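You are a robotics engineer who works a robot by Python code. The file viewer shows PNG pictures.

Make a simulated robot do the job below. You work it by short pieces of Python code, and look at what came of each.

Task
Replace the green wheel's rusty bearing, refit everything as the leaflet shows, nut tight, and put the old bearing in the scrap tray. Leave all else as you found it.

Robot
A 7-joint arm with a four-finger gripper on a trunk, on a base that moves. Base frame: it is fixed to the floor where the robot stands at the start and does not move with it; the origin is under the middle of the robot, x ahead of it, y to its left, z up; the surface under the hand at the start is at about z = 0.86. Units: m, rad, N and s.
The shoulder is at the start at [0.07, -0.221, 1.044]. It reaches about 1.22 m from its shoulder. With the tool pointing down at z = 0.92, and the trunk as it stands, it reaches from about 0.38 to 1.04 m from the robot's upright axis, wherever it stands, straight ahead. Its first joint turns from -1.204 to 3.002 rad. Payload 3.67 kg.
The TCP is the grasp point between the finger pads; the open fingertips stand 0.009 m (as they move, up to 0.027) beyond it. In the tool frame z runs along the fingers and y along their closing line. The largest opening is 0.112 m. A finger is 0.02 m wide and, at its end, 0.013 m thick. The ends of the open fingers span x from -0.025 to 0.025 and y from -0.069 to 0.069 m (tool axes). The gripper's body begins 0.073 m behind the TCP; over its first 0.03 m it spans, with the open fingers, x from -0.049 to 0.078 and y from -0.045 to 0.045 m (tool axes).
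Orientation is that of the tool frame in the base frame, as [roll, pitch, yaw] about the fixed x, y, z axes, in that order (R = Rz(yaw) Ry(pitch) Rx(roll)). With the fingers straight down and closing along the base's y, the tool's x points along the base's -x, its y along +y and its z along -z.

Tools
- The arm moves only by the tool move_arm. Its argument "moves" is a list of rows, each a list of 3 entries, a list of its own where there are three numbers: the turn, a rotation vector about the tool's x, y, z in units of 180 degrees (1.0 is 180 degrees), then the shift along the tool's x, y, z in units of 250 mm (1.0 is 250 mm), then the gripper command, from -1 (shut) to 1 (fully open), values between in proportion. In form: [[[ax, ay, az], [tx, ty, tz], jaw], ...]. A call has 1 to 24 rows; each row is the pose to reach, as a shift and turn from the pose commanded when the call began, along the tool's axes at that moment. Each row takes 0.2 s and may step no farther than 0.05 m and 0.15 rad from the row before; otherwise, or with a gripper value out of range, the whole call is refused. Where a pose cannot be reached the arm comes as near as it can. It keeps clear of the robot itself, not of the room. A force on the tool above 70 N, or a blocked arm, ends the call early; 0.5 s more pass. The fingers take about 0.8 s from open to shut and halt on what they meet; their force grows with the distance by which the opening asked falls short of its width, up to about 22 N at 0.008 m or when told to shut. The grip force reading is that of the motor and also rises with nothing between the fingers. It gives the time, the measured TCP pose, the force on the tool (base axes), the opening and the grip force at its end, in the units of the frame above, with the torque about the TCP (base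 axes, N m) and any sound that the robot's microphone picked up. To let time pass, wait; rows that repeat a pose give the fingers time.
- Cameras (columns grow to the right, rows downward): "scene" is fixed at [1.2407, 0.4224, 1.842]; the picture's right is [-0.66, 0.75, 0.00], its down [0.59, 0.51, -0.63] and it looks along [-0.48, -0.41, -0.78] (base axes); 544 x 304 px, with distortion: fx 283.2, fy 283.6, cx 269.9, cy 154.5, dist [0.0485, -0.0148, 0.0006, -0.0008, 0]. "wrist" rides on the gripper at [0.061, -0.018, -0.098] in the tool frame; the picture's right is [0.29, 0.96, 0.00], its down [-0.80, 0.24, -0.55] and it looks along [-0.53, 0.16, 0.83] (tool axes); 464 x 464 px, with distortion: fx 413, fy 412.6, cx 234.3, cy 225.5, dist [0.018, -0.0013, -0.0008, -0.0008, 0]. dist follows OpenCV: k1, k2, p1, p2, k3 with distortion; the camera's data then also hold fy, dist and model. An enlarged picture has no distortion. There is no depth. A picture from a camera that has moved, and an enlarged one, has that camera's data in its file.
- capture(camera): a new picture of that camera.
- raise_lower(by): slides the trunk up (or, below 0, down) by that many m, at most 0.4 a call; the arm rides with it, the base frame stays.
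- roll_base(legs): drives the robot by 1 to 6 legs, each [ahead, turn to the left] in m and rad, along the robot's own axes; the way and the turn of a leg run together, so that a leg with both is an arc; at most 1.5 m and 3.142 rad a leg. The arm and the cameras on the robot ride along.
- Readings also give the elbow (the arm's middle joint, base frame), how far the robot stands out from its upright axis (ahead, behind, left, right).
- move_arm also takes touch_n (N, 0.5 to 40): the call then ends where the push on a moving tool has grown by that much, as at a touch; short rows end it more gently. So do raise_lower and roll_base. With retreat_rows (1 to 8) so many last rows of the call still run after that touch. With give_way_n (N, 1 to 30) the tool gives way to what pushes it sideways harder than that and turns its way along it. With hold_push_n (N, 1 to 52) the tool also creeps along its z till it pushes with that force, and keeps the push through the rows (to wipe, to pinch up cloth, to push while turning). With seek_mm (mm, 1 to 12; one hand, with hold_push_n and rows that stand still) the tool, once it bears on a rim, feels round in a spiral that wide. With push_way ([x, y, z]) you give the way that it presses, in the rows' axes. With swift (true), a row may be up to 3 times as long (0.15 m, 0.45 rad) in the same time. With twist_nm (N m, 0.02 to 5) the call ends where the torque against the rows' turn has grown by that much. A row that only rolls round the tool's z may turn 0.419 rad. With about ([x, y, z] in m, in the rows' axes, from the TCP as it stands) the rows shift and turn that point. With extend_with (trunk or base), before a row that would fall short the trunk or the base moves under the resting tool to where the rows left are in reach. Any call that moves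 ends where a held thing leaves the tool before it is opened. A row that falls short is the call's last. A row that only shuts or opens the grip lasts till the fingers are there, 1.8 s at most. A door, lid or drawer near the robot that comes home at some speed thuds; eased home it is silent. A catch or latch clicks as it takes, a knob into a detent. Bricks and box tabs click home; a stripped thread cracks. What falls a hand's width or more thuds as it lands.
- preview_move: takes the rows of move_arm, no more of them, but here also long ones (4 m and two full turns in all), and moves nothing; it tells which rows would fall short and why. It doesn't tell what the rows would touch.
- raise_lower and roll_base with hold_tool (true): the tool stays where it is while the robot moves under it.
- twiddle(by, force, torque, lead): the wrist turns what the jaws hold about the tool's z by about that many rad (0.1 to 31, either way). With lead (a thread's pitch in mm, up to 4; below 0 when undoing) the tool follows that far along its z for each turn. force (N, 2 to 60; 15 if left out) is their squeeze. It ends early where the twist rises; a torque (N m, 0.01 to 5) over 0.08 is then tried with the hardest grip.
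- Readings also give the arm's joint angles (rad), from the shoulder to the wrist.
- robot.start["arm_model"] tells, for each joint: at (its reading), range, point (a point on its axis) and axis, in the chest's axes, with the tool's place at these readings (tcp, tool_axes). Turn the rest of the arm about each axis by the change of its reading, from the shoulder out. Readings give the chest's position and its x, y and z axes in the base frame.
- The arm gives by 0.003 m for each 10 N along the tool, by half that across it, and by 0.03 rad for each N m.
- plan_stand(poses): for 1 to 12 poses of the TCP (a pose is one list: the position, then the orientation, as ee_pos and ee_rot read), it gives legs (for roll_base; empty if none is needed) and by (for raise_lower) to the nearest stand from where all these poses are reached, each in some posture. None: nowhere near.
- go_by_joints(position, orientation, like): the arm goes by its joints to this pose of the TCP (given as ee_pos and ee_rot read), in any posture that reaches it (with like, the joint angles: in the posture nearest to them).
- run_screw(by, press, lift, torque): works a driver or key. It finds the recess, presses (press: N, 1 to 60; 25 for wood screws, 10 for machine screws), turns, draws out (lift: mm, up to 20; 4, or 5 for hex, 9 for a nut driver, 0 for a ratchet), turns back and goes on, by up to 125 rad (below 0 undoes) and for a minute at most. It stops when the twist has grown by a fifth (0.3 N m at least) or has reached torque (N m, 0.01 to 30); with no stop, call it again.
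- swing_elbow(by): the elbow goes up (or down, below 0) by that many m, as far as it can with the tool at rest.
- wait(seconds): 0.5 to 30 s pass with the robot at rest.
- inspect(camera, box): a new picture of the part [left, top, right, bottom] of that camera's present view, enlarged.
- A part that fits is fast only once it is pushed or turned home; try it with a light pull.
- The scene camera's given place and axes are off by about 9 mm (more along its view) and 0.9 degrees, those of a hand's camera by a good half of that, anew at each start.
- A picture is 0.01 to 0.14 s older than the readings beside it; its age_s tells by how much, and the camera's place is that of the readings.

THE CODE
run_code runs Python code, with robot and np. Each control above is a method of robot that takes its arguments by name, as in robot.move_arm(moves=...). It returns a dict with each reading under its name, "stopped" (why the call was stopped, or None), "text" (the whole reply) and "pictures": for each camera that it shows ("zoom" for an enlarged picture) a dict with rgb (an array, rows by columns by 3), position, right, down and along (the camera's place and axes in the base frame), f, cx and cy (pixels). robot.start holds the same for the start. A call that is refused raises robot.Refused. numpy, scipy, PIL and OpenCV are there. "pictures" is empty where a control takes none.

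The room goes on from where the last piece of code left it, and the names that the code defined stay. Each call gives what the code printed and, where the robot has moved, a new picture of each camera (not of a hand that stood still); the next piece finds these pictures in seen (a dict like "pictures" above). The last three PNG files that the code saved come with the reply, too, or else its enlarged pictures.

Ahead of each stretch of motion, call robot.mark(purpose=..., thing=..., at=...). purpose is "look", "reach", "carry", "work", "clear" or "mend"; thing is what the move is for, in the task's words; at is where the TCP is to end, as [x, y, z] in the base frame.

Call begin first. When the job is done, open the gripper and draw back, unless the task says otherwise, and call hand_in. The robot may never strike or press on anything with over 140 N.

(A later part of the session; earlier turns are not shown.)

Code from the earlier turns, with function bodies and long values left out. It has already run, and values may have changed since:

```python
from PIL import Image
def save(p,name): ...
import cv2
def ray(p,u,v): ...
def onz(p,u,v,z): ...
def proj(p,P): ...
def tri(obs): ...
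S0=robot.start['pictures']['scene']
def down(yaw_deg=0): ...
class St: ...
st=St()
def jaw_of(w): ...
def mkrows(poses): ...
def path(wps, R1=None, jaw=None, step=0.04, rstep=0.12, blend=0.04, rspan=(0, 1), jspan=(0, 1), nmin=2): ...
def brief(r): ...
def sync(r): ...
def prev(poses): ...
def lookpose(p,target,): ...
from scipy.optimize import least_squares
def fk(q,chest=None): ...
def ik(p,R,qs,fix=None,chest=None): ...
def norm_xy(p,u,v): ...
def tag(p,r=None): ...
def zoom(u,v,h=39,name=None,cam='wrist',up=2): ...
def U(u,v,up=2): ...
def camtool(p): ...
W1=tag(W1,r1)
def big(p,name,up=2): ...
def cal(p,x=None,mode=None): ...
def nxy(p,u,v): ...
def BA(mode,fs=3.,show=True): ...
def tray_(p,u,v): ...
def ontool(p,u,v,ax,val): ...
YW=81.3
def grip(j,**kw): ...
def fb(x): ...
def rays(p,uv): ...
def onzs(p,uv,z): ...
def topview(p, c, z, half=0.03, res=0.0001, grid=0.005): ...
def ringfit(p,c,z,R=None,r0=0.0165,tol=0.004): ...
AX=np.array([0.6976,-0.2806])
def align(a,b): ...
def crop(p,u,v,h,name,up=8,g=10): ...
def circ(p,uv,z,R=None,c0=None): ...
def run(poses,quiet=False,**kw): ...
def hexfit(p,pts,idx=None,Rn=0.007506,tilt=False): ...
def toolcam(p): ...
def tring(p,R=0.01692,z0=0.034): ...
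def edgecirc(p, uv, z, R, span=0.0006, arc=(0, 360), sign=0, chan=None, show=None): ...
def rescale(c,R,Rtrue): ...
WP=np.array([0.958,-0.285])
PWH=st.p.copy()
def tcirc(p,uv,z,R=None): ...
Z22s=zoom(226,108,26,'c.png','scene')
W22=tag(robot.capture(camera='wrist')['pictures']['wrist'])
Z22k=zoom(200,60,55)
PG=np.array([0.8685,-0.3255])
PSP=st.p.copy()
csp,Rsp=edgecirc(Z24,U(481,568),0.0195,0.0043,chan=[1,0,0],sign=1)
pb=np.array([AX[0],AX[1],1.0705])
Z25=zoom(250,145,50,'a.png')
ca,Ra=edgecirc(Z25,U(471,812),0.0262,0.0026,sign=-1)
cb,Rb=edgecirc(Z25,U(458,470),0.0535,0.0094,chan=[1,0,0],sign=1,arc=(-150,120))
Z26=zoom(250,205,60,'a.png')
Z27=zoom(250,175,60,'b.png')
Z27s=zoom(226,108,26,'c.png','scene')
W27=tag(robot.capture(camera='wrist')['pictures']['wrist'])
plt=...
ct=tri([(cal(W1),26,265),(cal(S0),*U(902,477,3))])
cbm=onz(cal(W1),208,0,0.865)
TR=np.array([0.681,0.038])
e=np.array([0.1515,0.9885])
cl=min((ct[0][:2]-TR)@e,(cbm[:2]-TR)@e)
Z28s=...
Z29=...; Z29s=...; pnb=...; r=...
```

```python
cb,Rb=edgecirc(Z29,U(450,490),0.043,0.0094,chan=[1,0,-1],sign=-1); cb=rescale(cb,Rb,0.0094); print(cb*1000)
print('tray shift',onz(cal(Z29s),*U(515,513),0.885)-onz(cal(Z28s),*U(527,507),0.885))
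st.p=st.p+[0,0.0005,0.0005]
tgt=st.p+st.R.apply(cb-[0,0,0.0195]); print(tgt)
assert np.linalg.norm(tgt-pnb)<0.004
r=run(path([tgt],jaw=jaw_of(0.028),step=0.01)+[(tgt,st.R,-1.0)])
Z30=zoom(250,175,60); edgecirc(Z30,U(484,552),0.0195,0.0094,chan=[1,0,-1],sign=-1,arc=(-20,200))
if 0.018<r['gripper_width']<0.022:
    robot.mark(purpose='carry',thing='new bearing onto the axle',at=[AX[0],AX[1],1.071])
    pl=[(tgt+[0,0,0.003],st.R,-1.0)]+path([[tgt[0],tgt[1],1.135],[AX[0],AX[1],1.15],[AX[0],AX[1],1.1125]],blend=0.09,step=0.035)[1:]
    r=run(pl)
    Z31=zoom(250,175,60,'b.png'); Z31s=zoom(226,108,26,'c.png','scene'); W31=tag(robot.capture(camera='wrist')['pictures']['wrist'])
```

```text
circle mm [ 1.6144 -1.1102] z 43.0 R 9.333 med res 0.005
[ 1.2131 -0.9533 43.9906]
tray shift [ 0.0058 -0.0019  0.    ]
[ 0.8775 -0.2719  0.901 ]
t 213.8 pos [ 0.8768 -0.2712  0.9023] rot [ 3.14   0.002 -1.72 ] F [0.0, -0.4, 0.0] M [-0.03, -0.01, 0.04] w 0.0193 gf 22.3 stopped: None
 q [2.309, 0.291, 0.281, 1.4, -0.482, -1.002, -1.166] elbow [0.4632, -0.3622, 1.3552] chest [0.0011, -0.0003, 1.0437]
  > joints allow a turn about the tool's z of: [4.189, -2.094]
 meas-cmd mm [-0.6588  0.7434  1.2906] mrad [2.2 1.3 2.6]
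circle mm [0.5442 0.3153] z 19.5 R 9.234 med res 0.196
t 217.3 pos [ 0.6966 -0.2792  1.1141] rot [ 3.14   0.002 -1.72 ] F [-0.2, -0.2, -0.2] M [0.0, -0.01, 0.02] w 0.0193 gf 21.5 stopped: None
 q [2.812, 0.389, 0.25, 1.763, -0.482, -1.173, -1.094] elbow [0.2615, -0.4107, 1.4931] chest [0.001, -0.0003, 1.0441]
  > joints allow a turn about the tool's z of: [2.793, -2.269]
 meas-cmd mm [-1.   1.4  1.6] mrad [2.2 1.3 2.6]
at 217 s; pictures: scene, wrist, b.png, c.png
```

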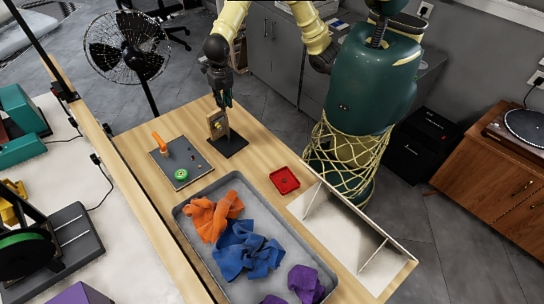

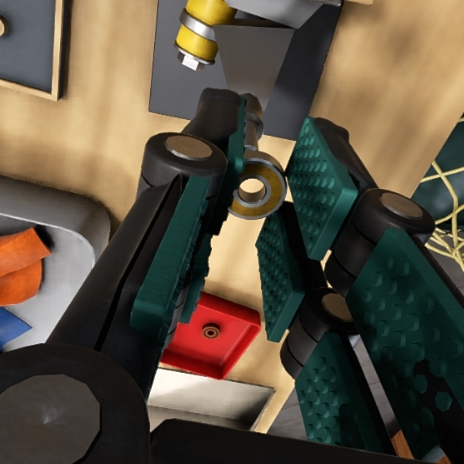

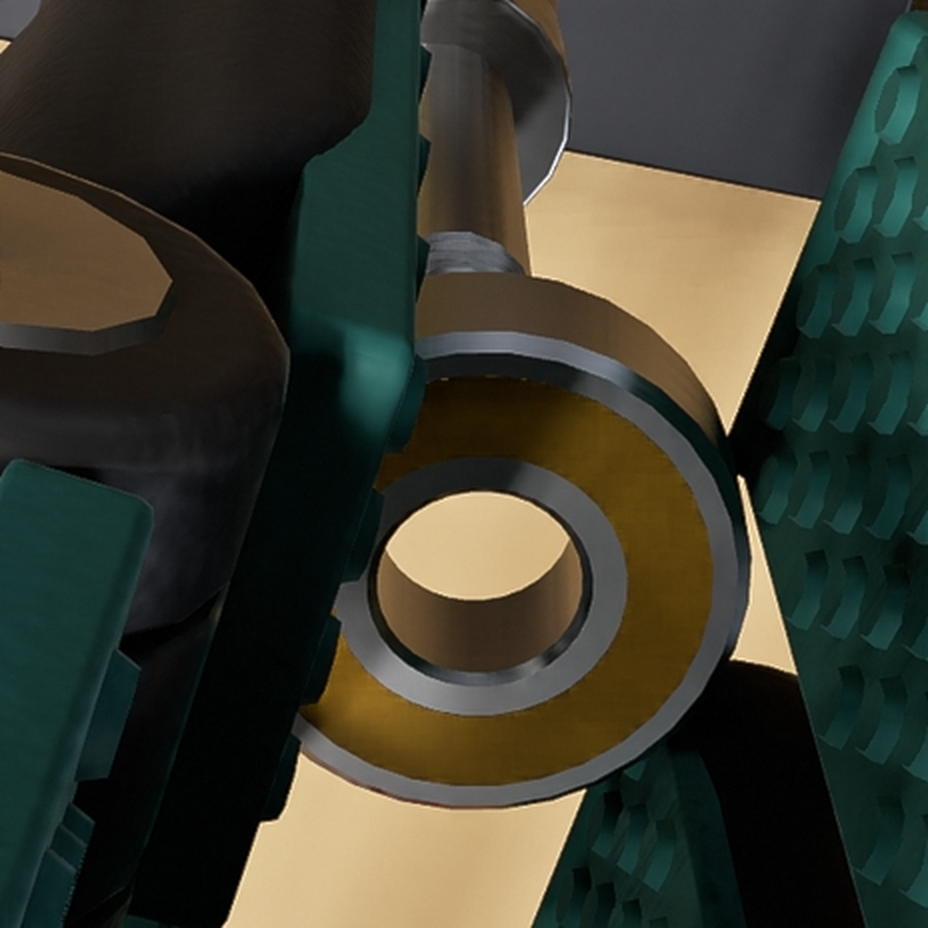

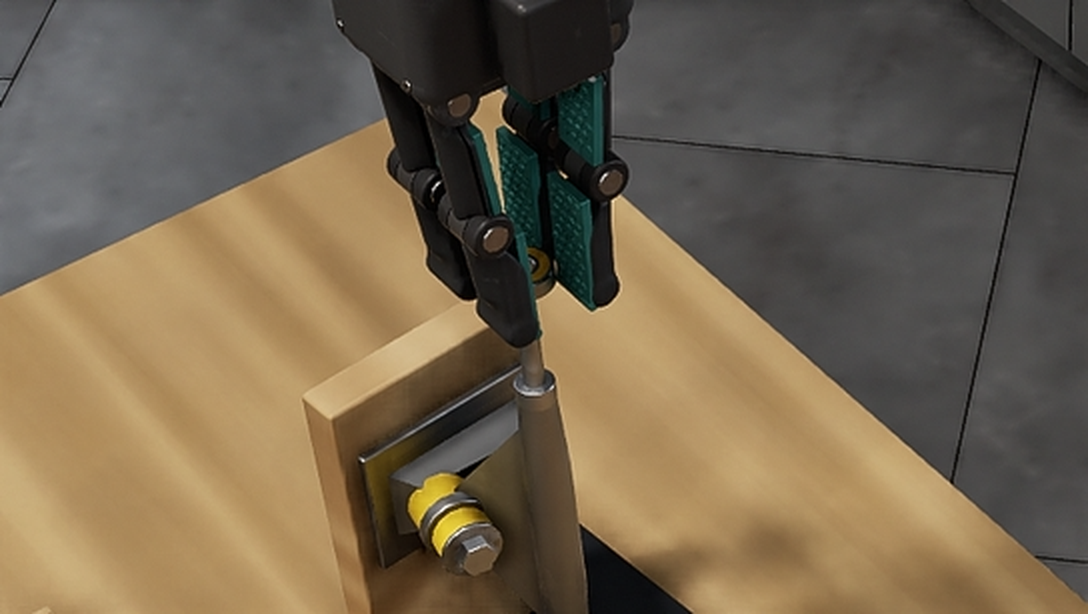

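```python
c1,R1=edgecirc(Z31,U(481,583),0.0195,0.0094,chan=[0,0,1],sign=1,arc=(10,200),span=0.0004); c2,R2=edgecirc(Z31,U(481,586),0.0195,0.006,chan=[0,0,1],sign=-1,arc=(-30,220),span=0.0004); print(rescale(c1,R1,.0094)*1000,rescale(c2,R2,.005985)*1000)
c3,R3=edgecirc(Z27,U(487,553),0.0195,0.0094,chan=[1,0,0],sign=1,arc=(30,200),span=0.0004); c4,R4=edgecirc(Z27,U(487,555),0.0195,0.006,chan=[1,0,0],sign=-1,arc=(0,220),span=0.0004); print(rescale(c3,R3,.0094)*1000,rescale(c4,R4,.005985)*1000)
c5,R5=edgecirc(Z26,U(519,729),-0.0085,0.0026,sign=-1,arc=(-100,130),span=0.0004)
def shift(a,b,box,s=14):
    u0,v0,u1,v1=box; A=cv2.cvtColor(a['rgb'],cv2.COLOR_RGB2GRAY).astype('f4');B=cv2.cvtColor(b['rgb'],cv2.COLOR_RGB2GRAY).astype('f4')
    m=cv2.matchTemplate(np.pad(B,s,mode='edge')[v0:v1+2*s,u0:u1+2*s],A[v0:v1,u0:u1],cv2.TM_CCOEFF_NORMED); j,i=np.unravel_index(m[1:-1,1:-1].argmax(),(2*s-1,2*s-1)); j+=1;i+=1
    f=lambda l,c,r:0.5*(l-r)/(l-2*c+r)
    return np.array([i-s+f(*m[j,i-1:i+2]),j-s+f(*m[j-1:j+2,i])]),float(m[j,i])
print('scene',shift(Z27s,Z31s,(295,83,316,104)),shift(Z27s,Z31s,(237,111,258,132)))
print('wrist shoulder',shift(Z27,Z31,(255,5,300,72)),'thread',shift(Z27,Z31,(225,100,275,120)),'kingpin',shift(W27,W31,(172,10,222,75)),'plate',shift(W27,W31,(140,100,165,125)))
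Image.fromarray(np.hstack([Z27['rgb'][:170,190:330],Z31['rgb'][:170,190:330]])).resize((1680,1020),Image.LANCZOS).save('a.png')
```

```text
circle mm [-0.6733  0.1797] z 19.5 R 9.419 med res 0.019
circle mm [-0.6578  0.1507] z 19.5 R 5.96 med res 0.001
[-0.5557  0.1329 19.2687] [-0.8996  0.2467 19.9759]
circle mm [0.7612 0.0213] z 19.5 R 9.341 med res 0.02
circle mm [0.7771 0.0107] z 19.5 R 5.898 med res 0.002
[ 0.4026  0.1665 20.2232] [-0.0639  0.3512 21.1968]
circle mm [0.6049 0.0022] z -8.5 R 2.615 med res 0.02
scene (array([-0.9588, -3.6949]), 0.875319242477417) (array([-1.0099, -3.3193]), 0.9011415243148804)
wrist shoulder (array([-7.3341,  2.6662]), 0.9455645084381104) thread (array([-7.2966,  4.2372]), 0.9837903380393982) kingpin (array([-1.2517,  1.1005]), 0.9881042242050171) plate (array([-1.2234, -0.1406]), 0.9875771999359131)
at 217 s; pictures: a.png
```

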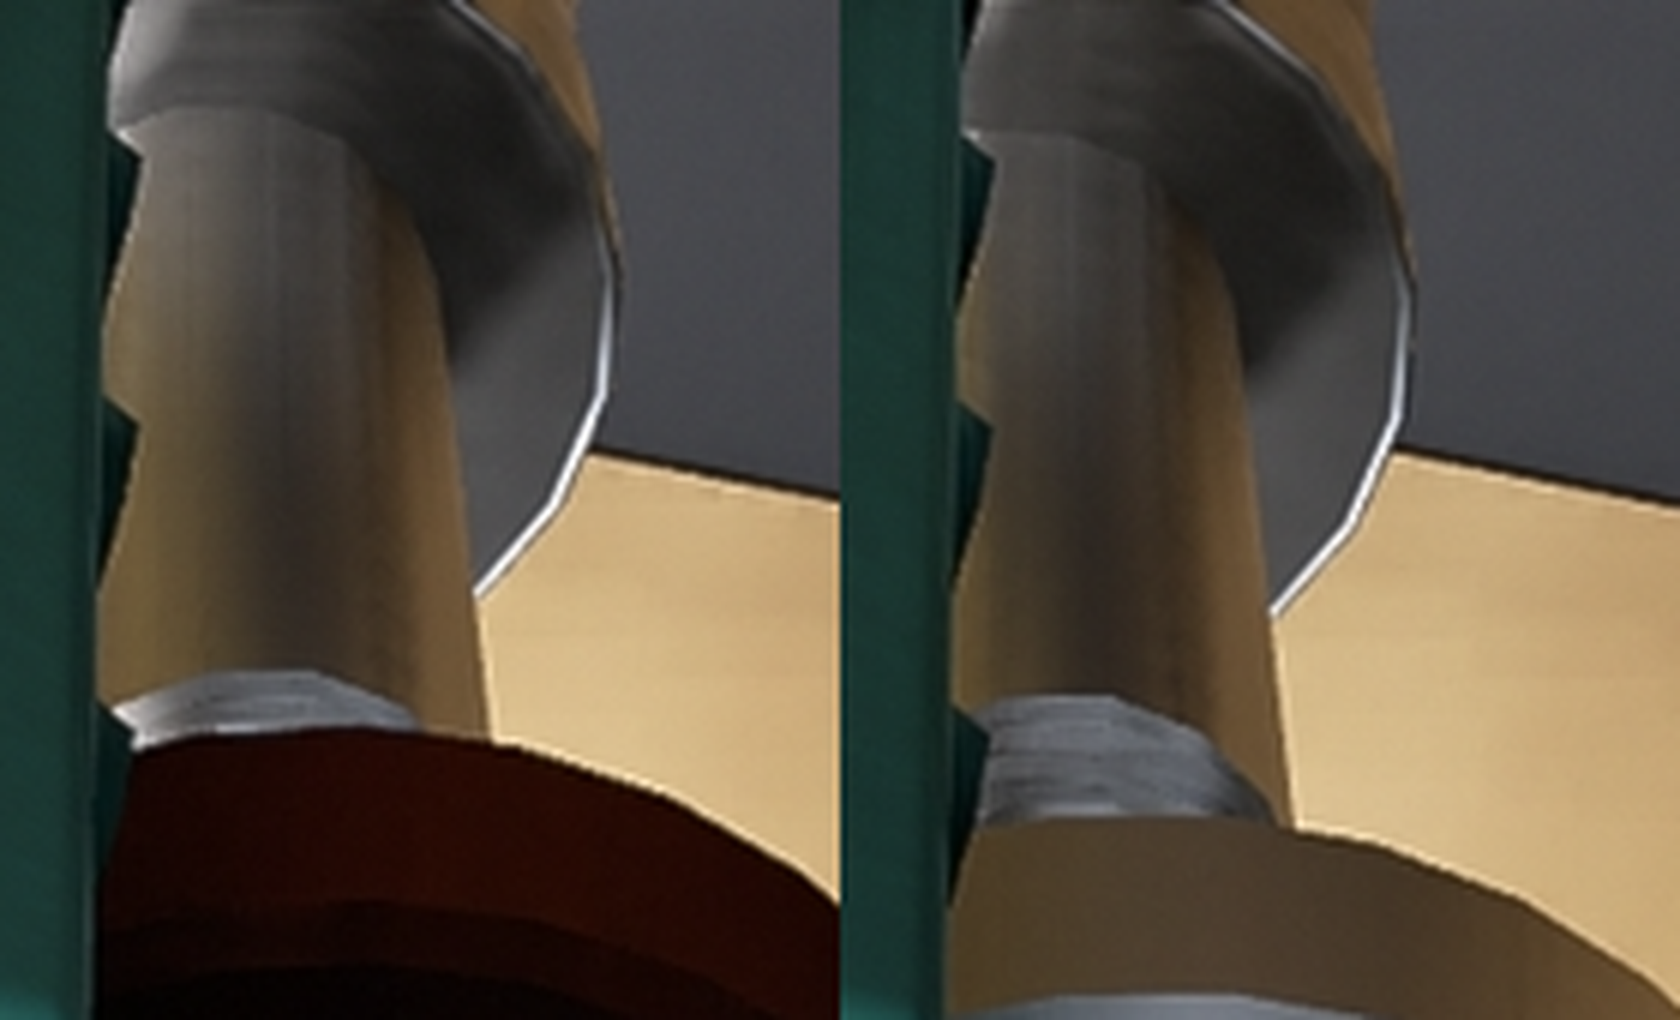

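```python
def delta(zs,ds,zw,dw,Pw):
    # hand shift from a scene-picture shift of the hand and a hand-picture shift of the fixed point Pw
    qs=cal(zs);qw=cal(zw);P=zw['tp']
    f=lambda d:np.r_[(proj(qs,P+d)-proj(qs,P)-ds)/0.2,(proj(qw,Pw-d)-proj(qw,Pw)-dw)/0.7]
    s=least_squares(f,np.zeros(3),x_scale=0.001); print('delta mm',s.x*1000,s.fun.round(1)); return s.x
d=delta(Z27s,np.array([-1.0,-3.5]),Z27,np.array([-7.3,4.2]),np.r_[AX,1.066]); print('axle shift in tool',-st.R.inv().apply(d)*1000)
cv_=lambda a,b,o=0:(190+(a-o+.5)/6-.5,(b+.5)/6-.5)
b27=[cv_(*a) for a in[(130,118),(200,106),(270,110),(345,140),(400,205)]]; b31=[cv_(*a,840) for a in[(1000,133),(1070,134),(1145,163),(1200,228)]]
print(tcirc(Z27,b27,1.1118-1.044,0.00395),tcirc(Z31,b31,1.1118+d[2]-1.044,0.00395))
```

```text
delta mm [-0.4799 -1.3045  1.8597] [-0.6  0.3 -0.3 -0.2]
axle shift in tool [-1.3621 -0.277   1.8597]
(array([ 1.8665, -0.4599]), 3.95, 0.038) (array([ 0.6456, -0.6679]), 3.95, 0.053)
at 217 s; pictures: none, as the robot has not moved
```

```python
st.p=np.r_[AX,1.1138]-st.R.apply([0.0002,-0.0005,0])
p1=np.r_[AX,1.109]-st.R.apply([-0.00065,0.00015,0])
r=run(path([p1,[p1[0],p1[1],1.067]],step=0.004,blend=0.002),touch_n=4)
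Z32=zoom(250,205,60,'a.png'); Z32s=zoom(226,108,26,'c.png','scene')
```

```text
t 221.1 pos [ 0.697  -0.28    1.0683] rot [-3.141  0.002 -1.72 ] F [0.2, 0.1, 1.1] M [0.03, -0.04, -0.04] w 0.0193 gf 22.0 stopped: stopped in row 16: the force on the tool changed by as much as was asked; the commanded pose now lies on the row's line, as far along as the tool got
 q [2.777, 0.391, 0.232, 1.808, -0.503, -1.091, -1.08] elbow [0.2773, -0.4123, 1.4845] chest [0.0009, -0.0002, 1.0441]
  > joints allow a turn about the tool's z of: [2.793, -2.269]
  > stopped in row 16: the force on the tool changed by as much as was asked; the commanded pose now lies on the row's line, as far along as the tool got
 meas-cmd mm [-0.65    1.2652  0.0053] mrad [ 1.9 -0.9  2.6]
at 221 s; pictures: scene, wrist, a.png, c.png
```

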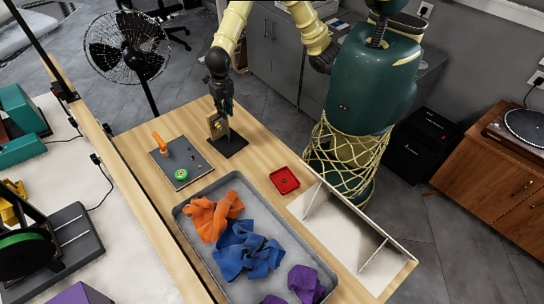

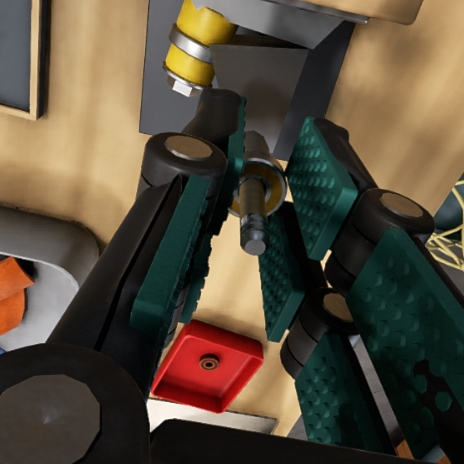

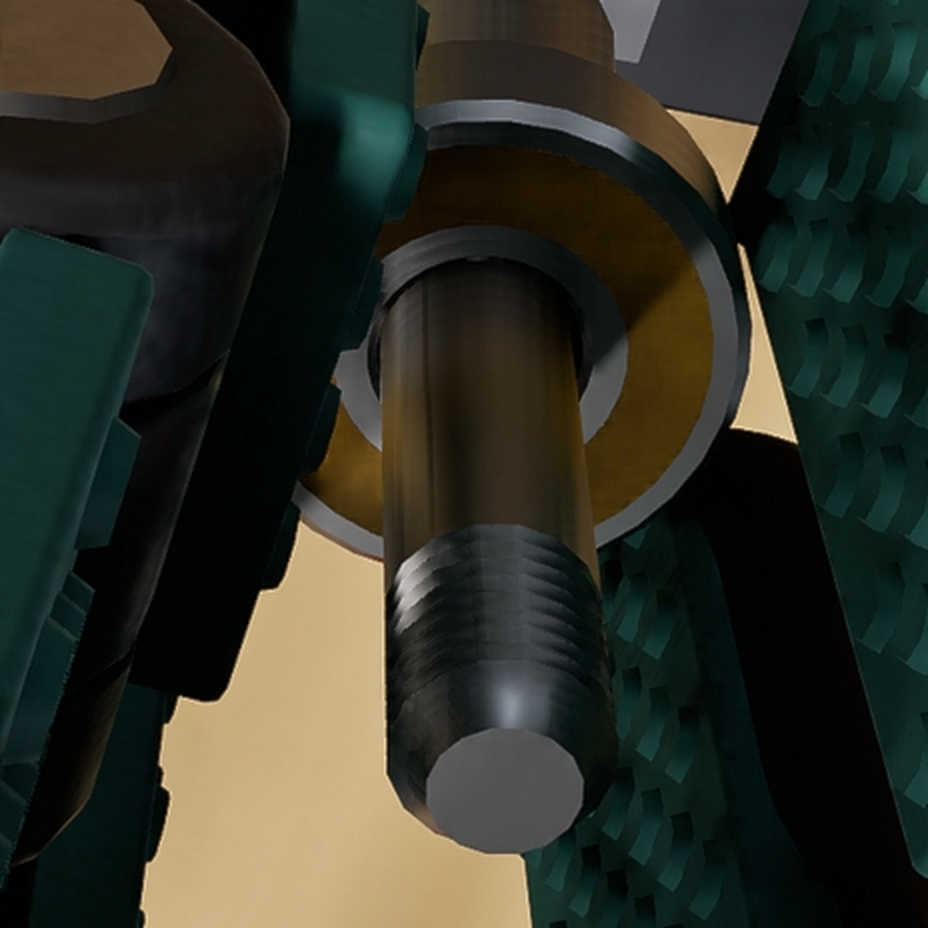

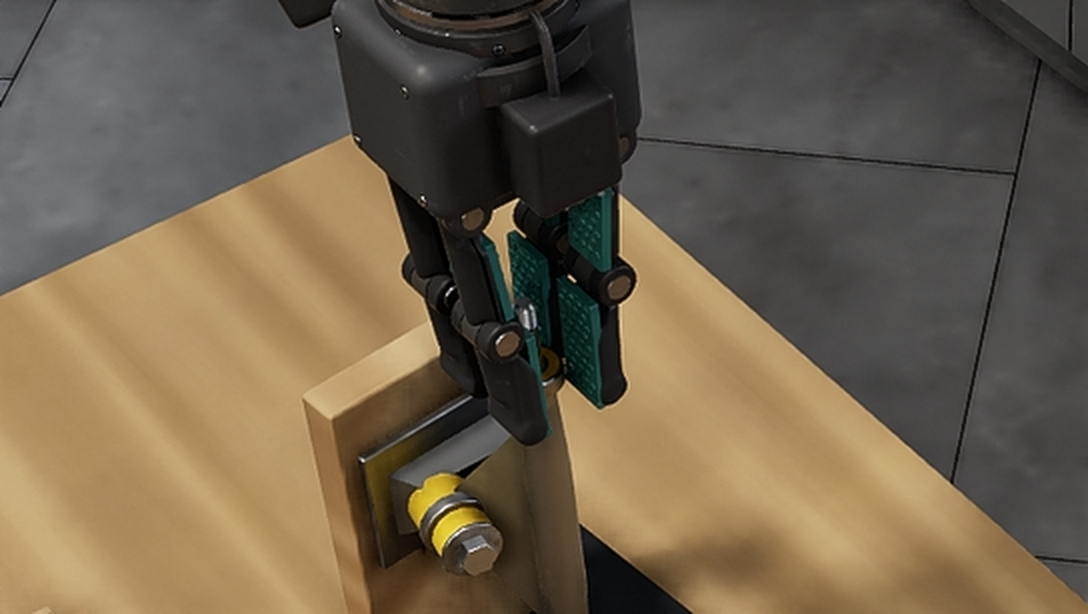

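```python
robot.mark(purpose='clear',thing='new bearing',at=[AX[0],AX[1],1.12])
r=grip(jaw_of(0.032),quiet=True)
st.p=st.p+[-0.0003,0.0005,0]
robot.mark(purpose='reach',thing='red spacer',at=[PG[0],PG[1],0.906])
r=run(path([[st.p[0],st.p[1],1.165],[PG[0],PG[1],1.13],[PG[0],PG[1],0.925]],jaw=jaw_of(0.026),blend=0.09,step=0.035,jspan=(0.4,0.8)))
Z33=zoom(250,150,55,'a.png'); Z33s=zoom(226,108,26,None,'scene')
Image.fromarray(np.hstack([Z22s['rgb'][140:220,230:300],Z33s['rgb'][140:220,230:300]])).resize((1400,800),Image.LANCZOS).save('c.png')
```

```text
t 225.4 pos [ 0.8692 -0.326   0.9249] rot [ 3.14   0.004 -1.718] F [-0.2, 0.2, -0.1] M [0.03, -0.02, 0.02] w 0.0251 gf 0.1 stopped: None
 q [2.347, 0.361, 0.258, 1.401, -0.508, -1.042, -1.218] elbow [0.4421, -0.396, 1.3648] chest [0.001, -0.0005, 1.0438]
  > joints allow a turn about the tool's z of: [4.712, -2.094]
 meas-cmd mm [ 0.7 -0.5 -0.1] mrad [4.2 1.  4.6]
at 225 s; pictures: scene, wrist, a.png, c.png
```

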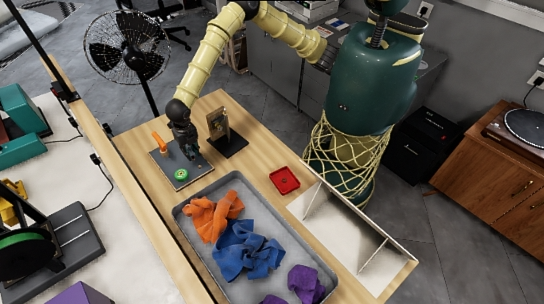

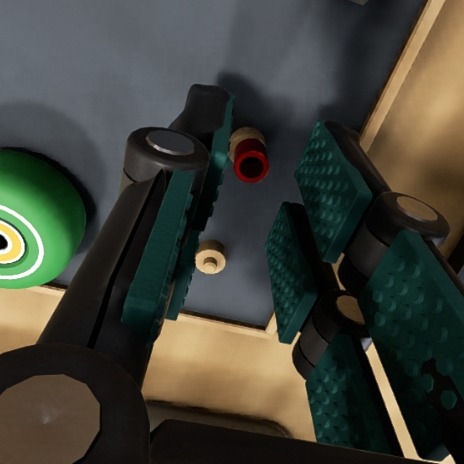

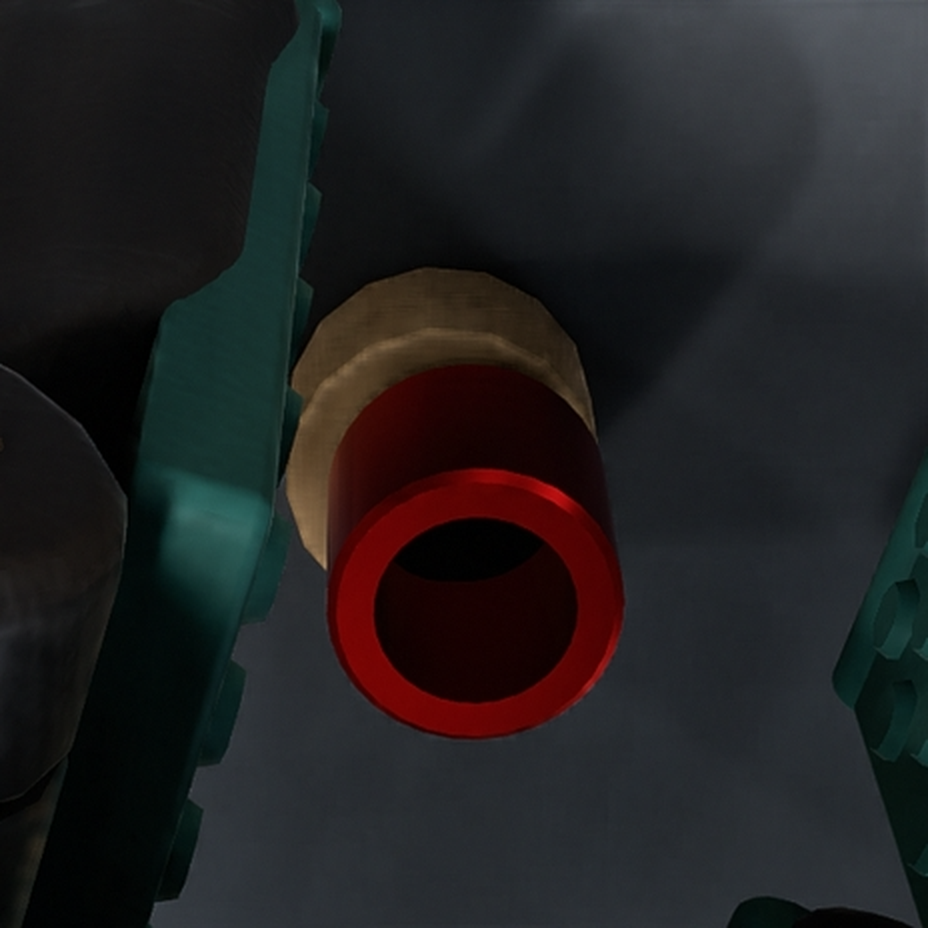

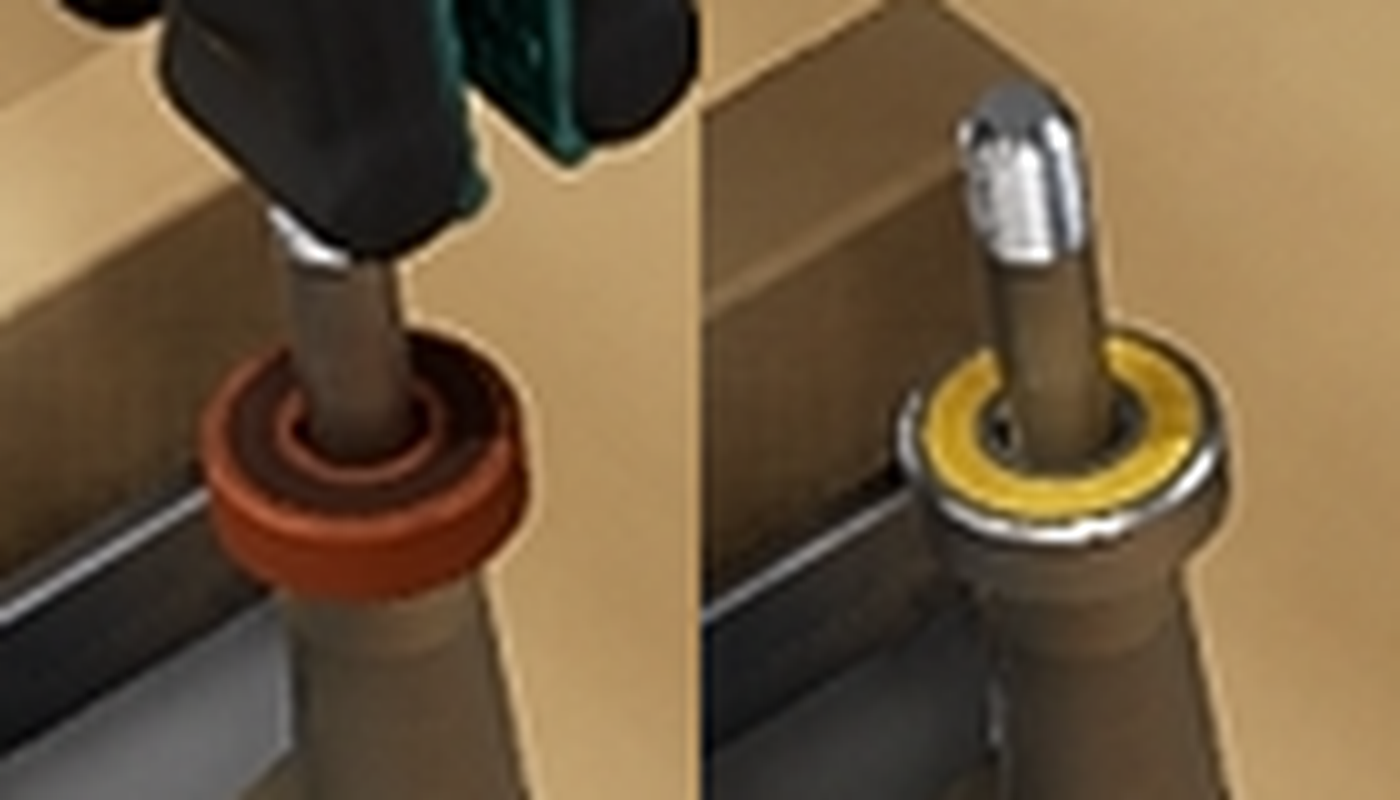

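```python
c,R_=edgecirc(Z33,U(476,609),0.038,0.0043,chan=[1,0,0],sign=1); print(rescale(c,R_,0.00427)*1000,rescale(csp,Rsp,0.00427)*1000)
tgt=st.p+st.R.apply(c-[0,0,0.0187]); print(tgt); assert np.linalg.norm(tgt-PSP)<0.004
r=run(path([tgt],jaw=jaw_of(0.02),step=0.01)); Z34=zoom(250,180,55); edgecirc(Z34,U(478,555),0.0187,0.0043,chan=[1,0,0],sign=1,span=0.001)
r=grip(-1.0); Z35=zoom(250,205,55,'a.png',up=1)
if 0.004<r['gripper_width']<0.009:
    robot.mark(purpose='carry',thing='red spacer onto the axle',at=[AX[0],AX[1],1.08])
    pl=[(tgt+[0,0,0.003],st.R,-1.0)]+path([[tgt[0],tgt[1],1.135],[AX[0],AX[1],1.155],[AX[0],AX[1],1.1155]],blend=0.09,step=0.035)[1:]
    r=run(pl)
    Z36s=zoom(226,108,26,'c.png','scene'); Z36=zoom(250,150,55,'b.png',up=1); W36=tag(robot.capture(camera='wrist')['pictures']['wrist']); Z36k=zoom(200,60,55)
    print(shift(Z22s,Z36s,(286,80,307,101)),shift(Z22s,Z36s,(245,100,266,121)),shift(Z22k,Z36k,(120,120,290,280)),shift(W22,W36,(140,100,165,125)))
```

```text
circle mm [-1.0999  0.7268] z 38.0 R 4.247 med res 0.001
[-1.4156  0.8544 38.7164] [-0.8038  0.1408 18.8529]
[ 0.8679 -0.3243  0.9057]
t 226.2 pos [ 0.8667 -0.3248  0.9064] rot [ 3.138  0.004 -1.718] F [-0.4, -0.3, 0.0] M [-0.03, -0.01, -0.02] w 0.0203 gf 0.0 stopped: None
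 q [2.33, 0.36, 0.255, 1.41, -0.511, -1.014, -1.213] elbow [0.4515, -0.3951, 1.355] chest [0.0011, -0.0005, 1.0439]
  > joints allow a turn about the tool's z of: [4.887, -2.094]
 meas-cmd mm [-1.2479 -0.4972  0.7   ] mrad [4.5 3.  4.6]
circle mm [-0.0582  0.0566] z 18.700000000000003 R 4.241 med res 0.0
t 226.7 pos [ 0.8669 -0.3251  0.906 ] rot [ 3.138  0.004 -1.718] F [-0.5, -0.3, 0.1] M [0.02, 0.0, 0.01] w 0.0056 gf 21.1 stopped: None
 q [2.328, 0.36, 0.255, 1.408, -0.51, -1.014, -1.215] elbow [0.45, -0.3961, 1.356] chest [0.001, -0.0004, 1.0438]
  > mean force: [-0.21, 0.05, 0.16]
  > joints allow a turn about the tool's z of: [4.887, -2.094]
 meas-cmd mm [-1.0479 -0.7972  0.3   ] mrad [4.5 3.  4.6]
t 230.4 pos [ 0.6972 -0.2795  1.1158] rot [ 3.138  0.004 -1.718] F [-0.1, -0.6, -0.2] M [-0.01, 0.04, -0.01] w 0.0052 gf 20.9 stopped: None
 q [2.812, 0.386, 0.246, 1.758, -0.473, -1.176, -1.101] elbow [0.2584, -0.4101, 1.4917] chest [0.0001, 0.0, 1.0441]
  > joints allow a turn about the tool's z of: [2.793, -2.269]
 meas-cmd mm [-0.4  1.1  0.3] mrad [4.5 3.  4.6]
(array([-0.0397, -0.7376]), 0.9561524391174316) (array([-0.1811, -0.7832]), 0.8868345618247986) (array([ 4.1879, -1.3002]), 0.9941641092300415) (array([ 0.5577, -0.6015]), 0.9837225079536438)
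at 230 s; pictures: scene, wrist, a.png, c.png, b.png
```

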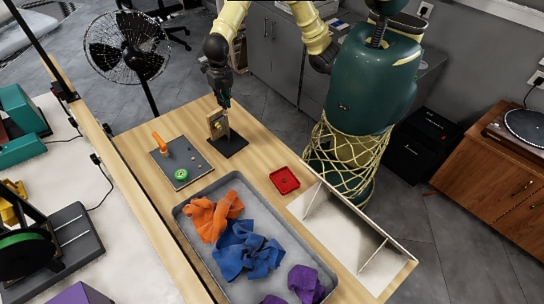

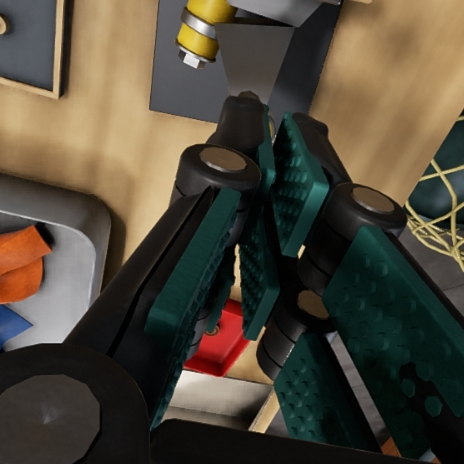

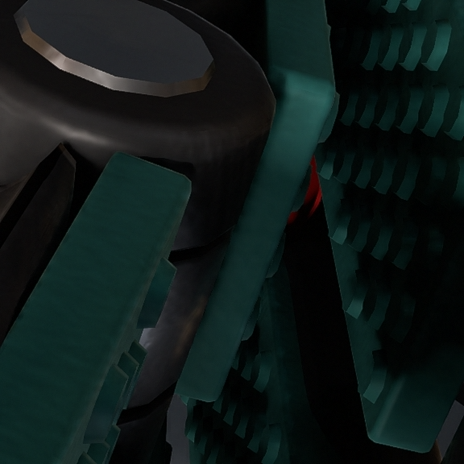

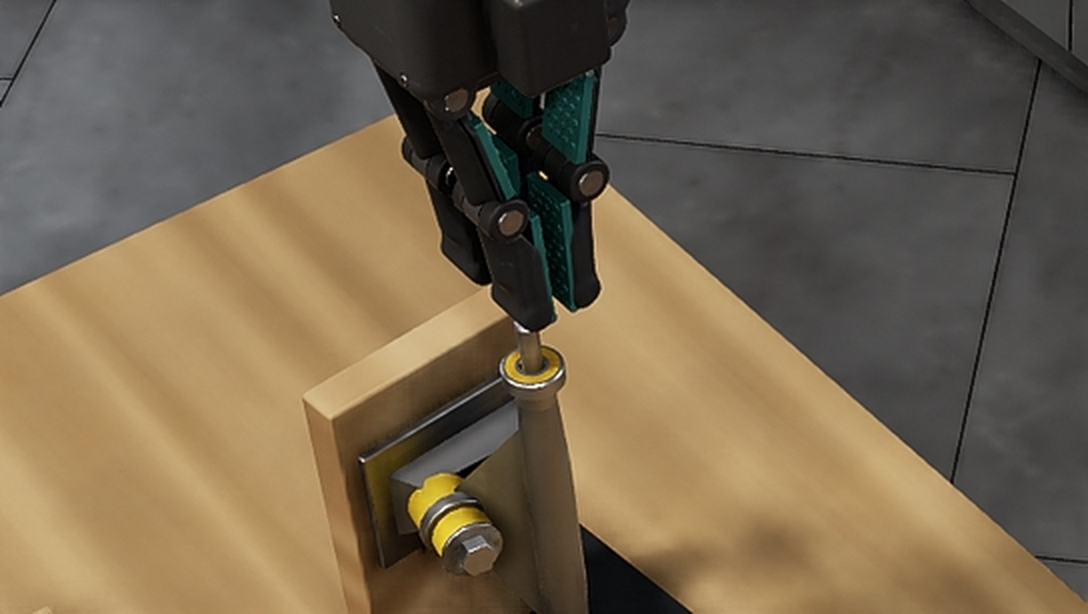

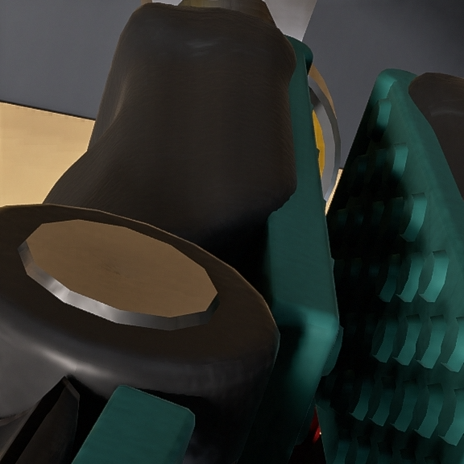

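```python
st.p=st.p-st.R.apply([0.0001,0.0003,0])
r=run(path([[AX[0],AX[1],1.112],[AX[0],AX[1],1.076]],step=0.004,blend=0.002),touch_n=3.5)
if r['ee_pos'][2]<1.083:
    robot.mark(purpose='clear',thing='red spacer',at=[AX[0],AX[1],1.13])
    r=grip(jaw_of(0.028),quiet=True)
Z37=zoom(250,205,55,'a.png'); Z37s=zoom(226,108,26,'c.png','scene')
```

```text
t 233.2 pos [ 0.697  -0.2791  1.0842] rot [ 3.138  0.004 -1.718] F [0.3, -0.8, 0.7] M [-0.02, 0.0, 0.02] w 0.0052 gf 20.7 stopped: stopped in row 12: the force on the tool changed by as much as was asked; the commanded pose now lies on the row's line, as far along as the tool got
 q [2.789, 0.386, 0.236, 1.791, -0.487, -1.119, -1.093] elbow [0.27, -0.4099, 1.4904] chest [0.0003, -0.0002, 1.0441]
  > joints allow a turn about the tool's z of: [2.793, -2.269]
  > stopped in row 12: the force on the tool changed by as much as was asked; the commanded pose now lies on the row's line, as far along as the tool got
 meas-cmd mm [-0.6     1.5     0.0053] mrad [4.5 3.  4.6]
at 233 s; pictures: scene, wrist, a.png, c.png
```

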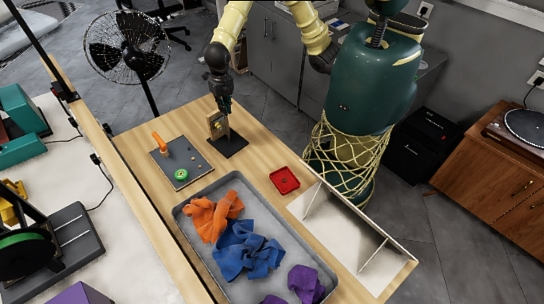

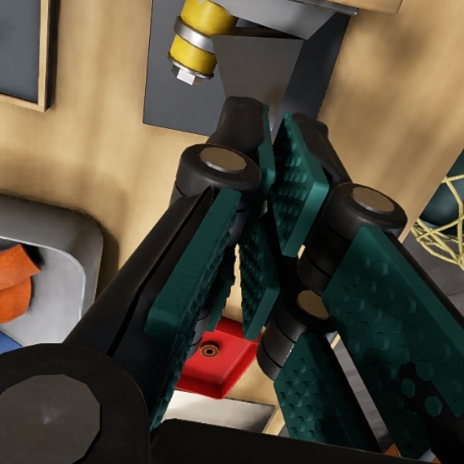

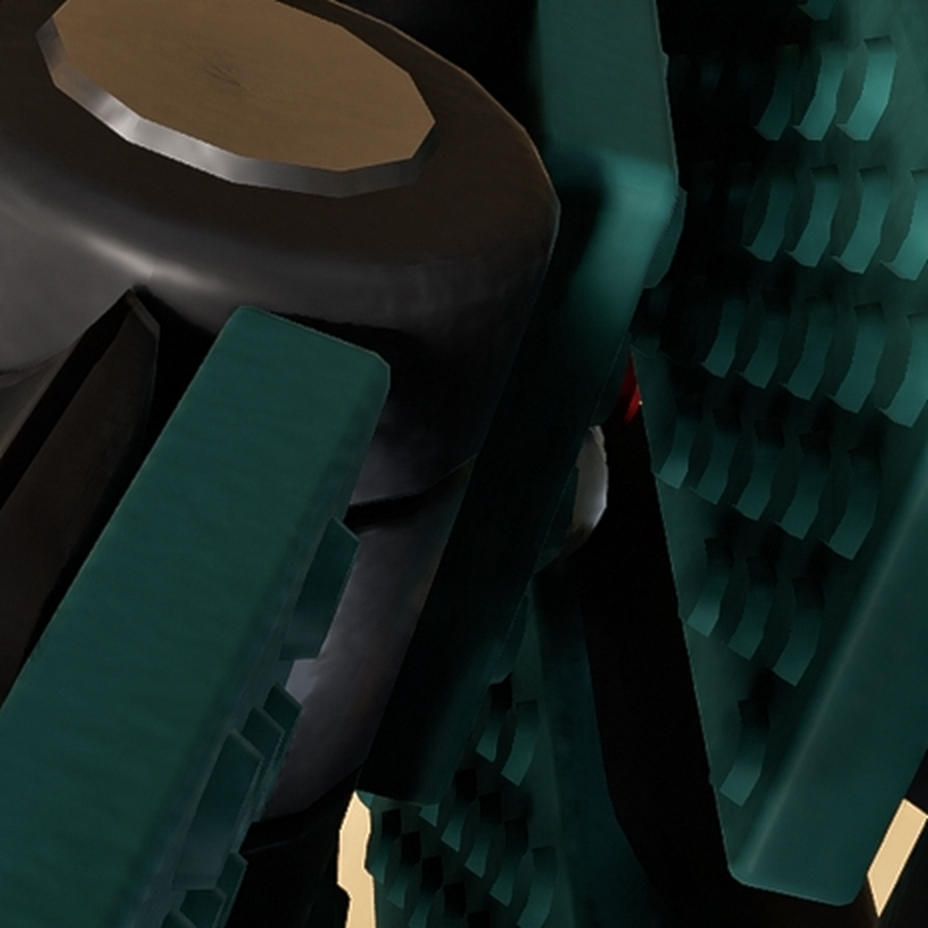

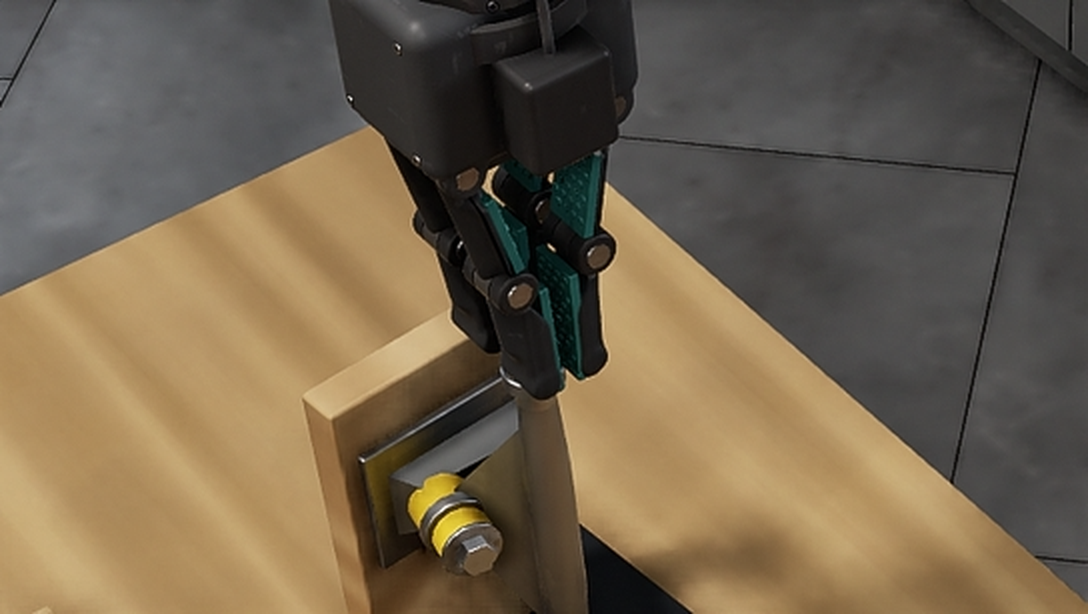

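```python
r=run(path([[AX[0],AX[1]-0.0002,1.078]],step=0.002),touch_n=6)
if r['ee_pos'][2]<1.0825:
    robot.mark(purpose='clear',thing='red spacer',at=[AX[0],AX[1],1.13])
    r=grip(jaw_of(0.03),quiet=True)
Z37=zoom(250,205,55,'a.png'); Z37s=zoom(226,108,26,'c.png','scene')
```

```text
t 234.5 pos [ 0.6977 -0.2818  1.0792] rot [ 3.138  0.004 -1.718] F [-0.2, 0.2, 2.5] M [0.04, -0.01, -0.04] w 0.0052 gf 20.5 stopped: None
 q [2.786, 0.387, 0.232, 1.798, -0.49, -1.11, -1.091] elbow [0.27, -0.4101, 1.4867] chest [0.0001, -0.0001, 1.0442]
  > joints allow a turn about the tool's z of: [2.793, -2.269]
 meas-cmd mm [ 0.1 -1.   1.2] mrad [4.5 3.  4.6]
at 235 s; pictures: scene, wrist, a.png, c.png
```

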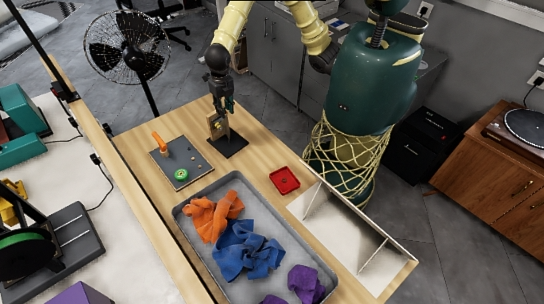

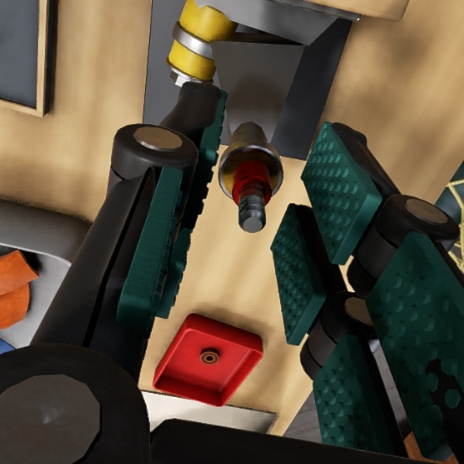

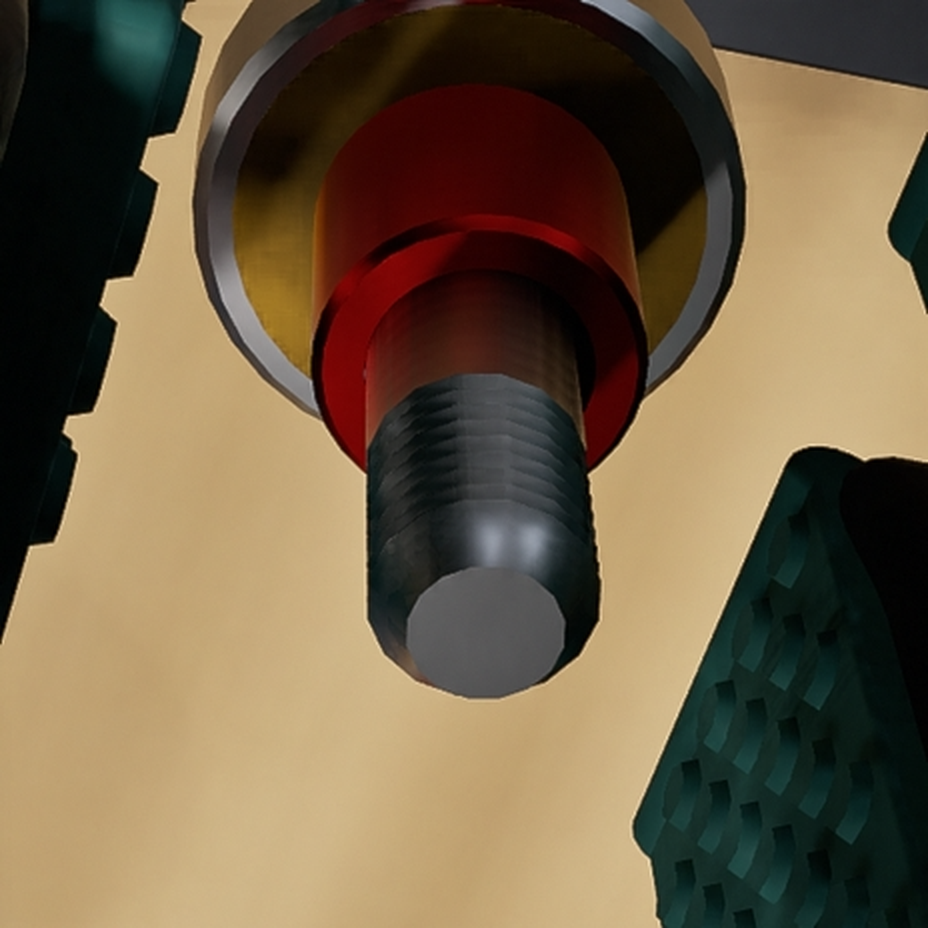

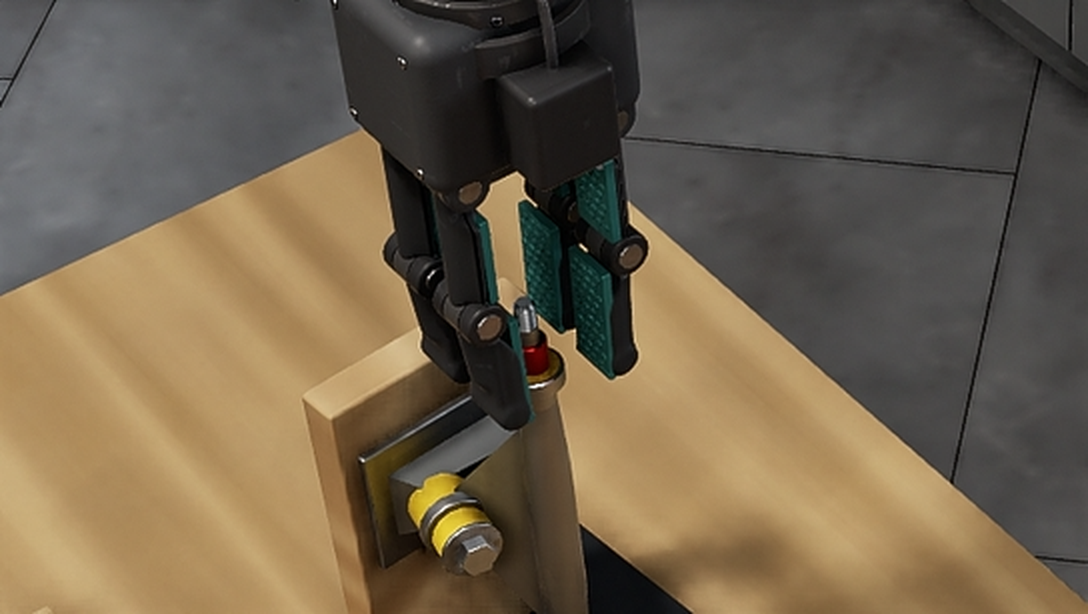

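```python
ca,Ra=edgecirc(Z37,U(485,633),0.0,0.0026,sign=-1,span=0.0004)
st.p=st.p+[0,0,0.0005]
robot.mark(purpose='reach',thing='green wheel',at=PWH.tolist())
r=run(path([[st.p[0],st.p[1],1.16],[0.82,-0.283,1.135],[WP[0],WP[1],1.03],[WP[0],WP[1],0.93]],jaw=jaw_of(0.072),blend=0.08,step=0.035,jspan=(0.2,0.7)))
Z38=zoom(250,175,80,'a.png'); xw=tring(Z38); edgecirc(Z38,proj(toolcam(Z38),xw+[0,0,0.0015]),xw[2]+0.0015,0.0094,chan=[1,0,-1],sign=-1,span=0.001)
```

```text
circle mm [-0.8631 -0.4454] z 0.0 R 2.629 med res 0.038
t 239.3 pos [ 0.9572 -0.2844  0.9292] rot [ 3.14   0.001 -1.72 ] F [0.4, -0.3, 0.2] M [-0.01, -0.02, 0.0] w 0.0719 gf 0.0 stopped: None
 q [2.178, 0.258, 0.325, 1.077, -0.447, -1.18, -1.258] elbow [0.5037, -0.3436, 1.3063] chest [0.0003, -0.0001, 1.0444]
  > joints allow a turn about the tool's z of: [4.887, -1.92]
 meas-cmd mm [-0.8  0.6 -0.8] mrad [1.2 1.4 2.6]
ring mm [ 0.6504 -0.608  33.9682] 12173 0.5004464532284366
circle mm [ 0.1405 -0.3705] z 35.468225181336365 R 9.395 med res 0.001
at 239 s; pictures: scene, wrist, a.png
```

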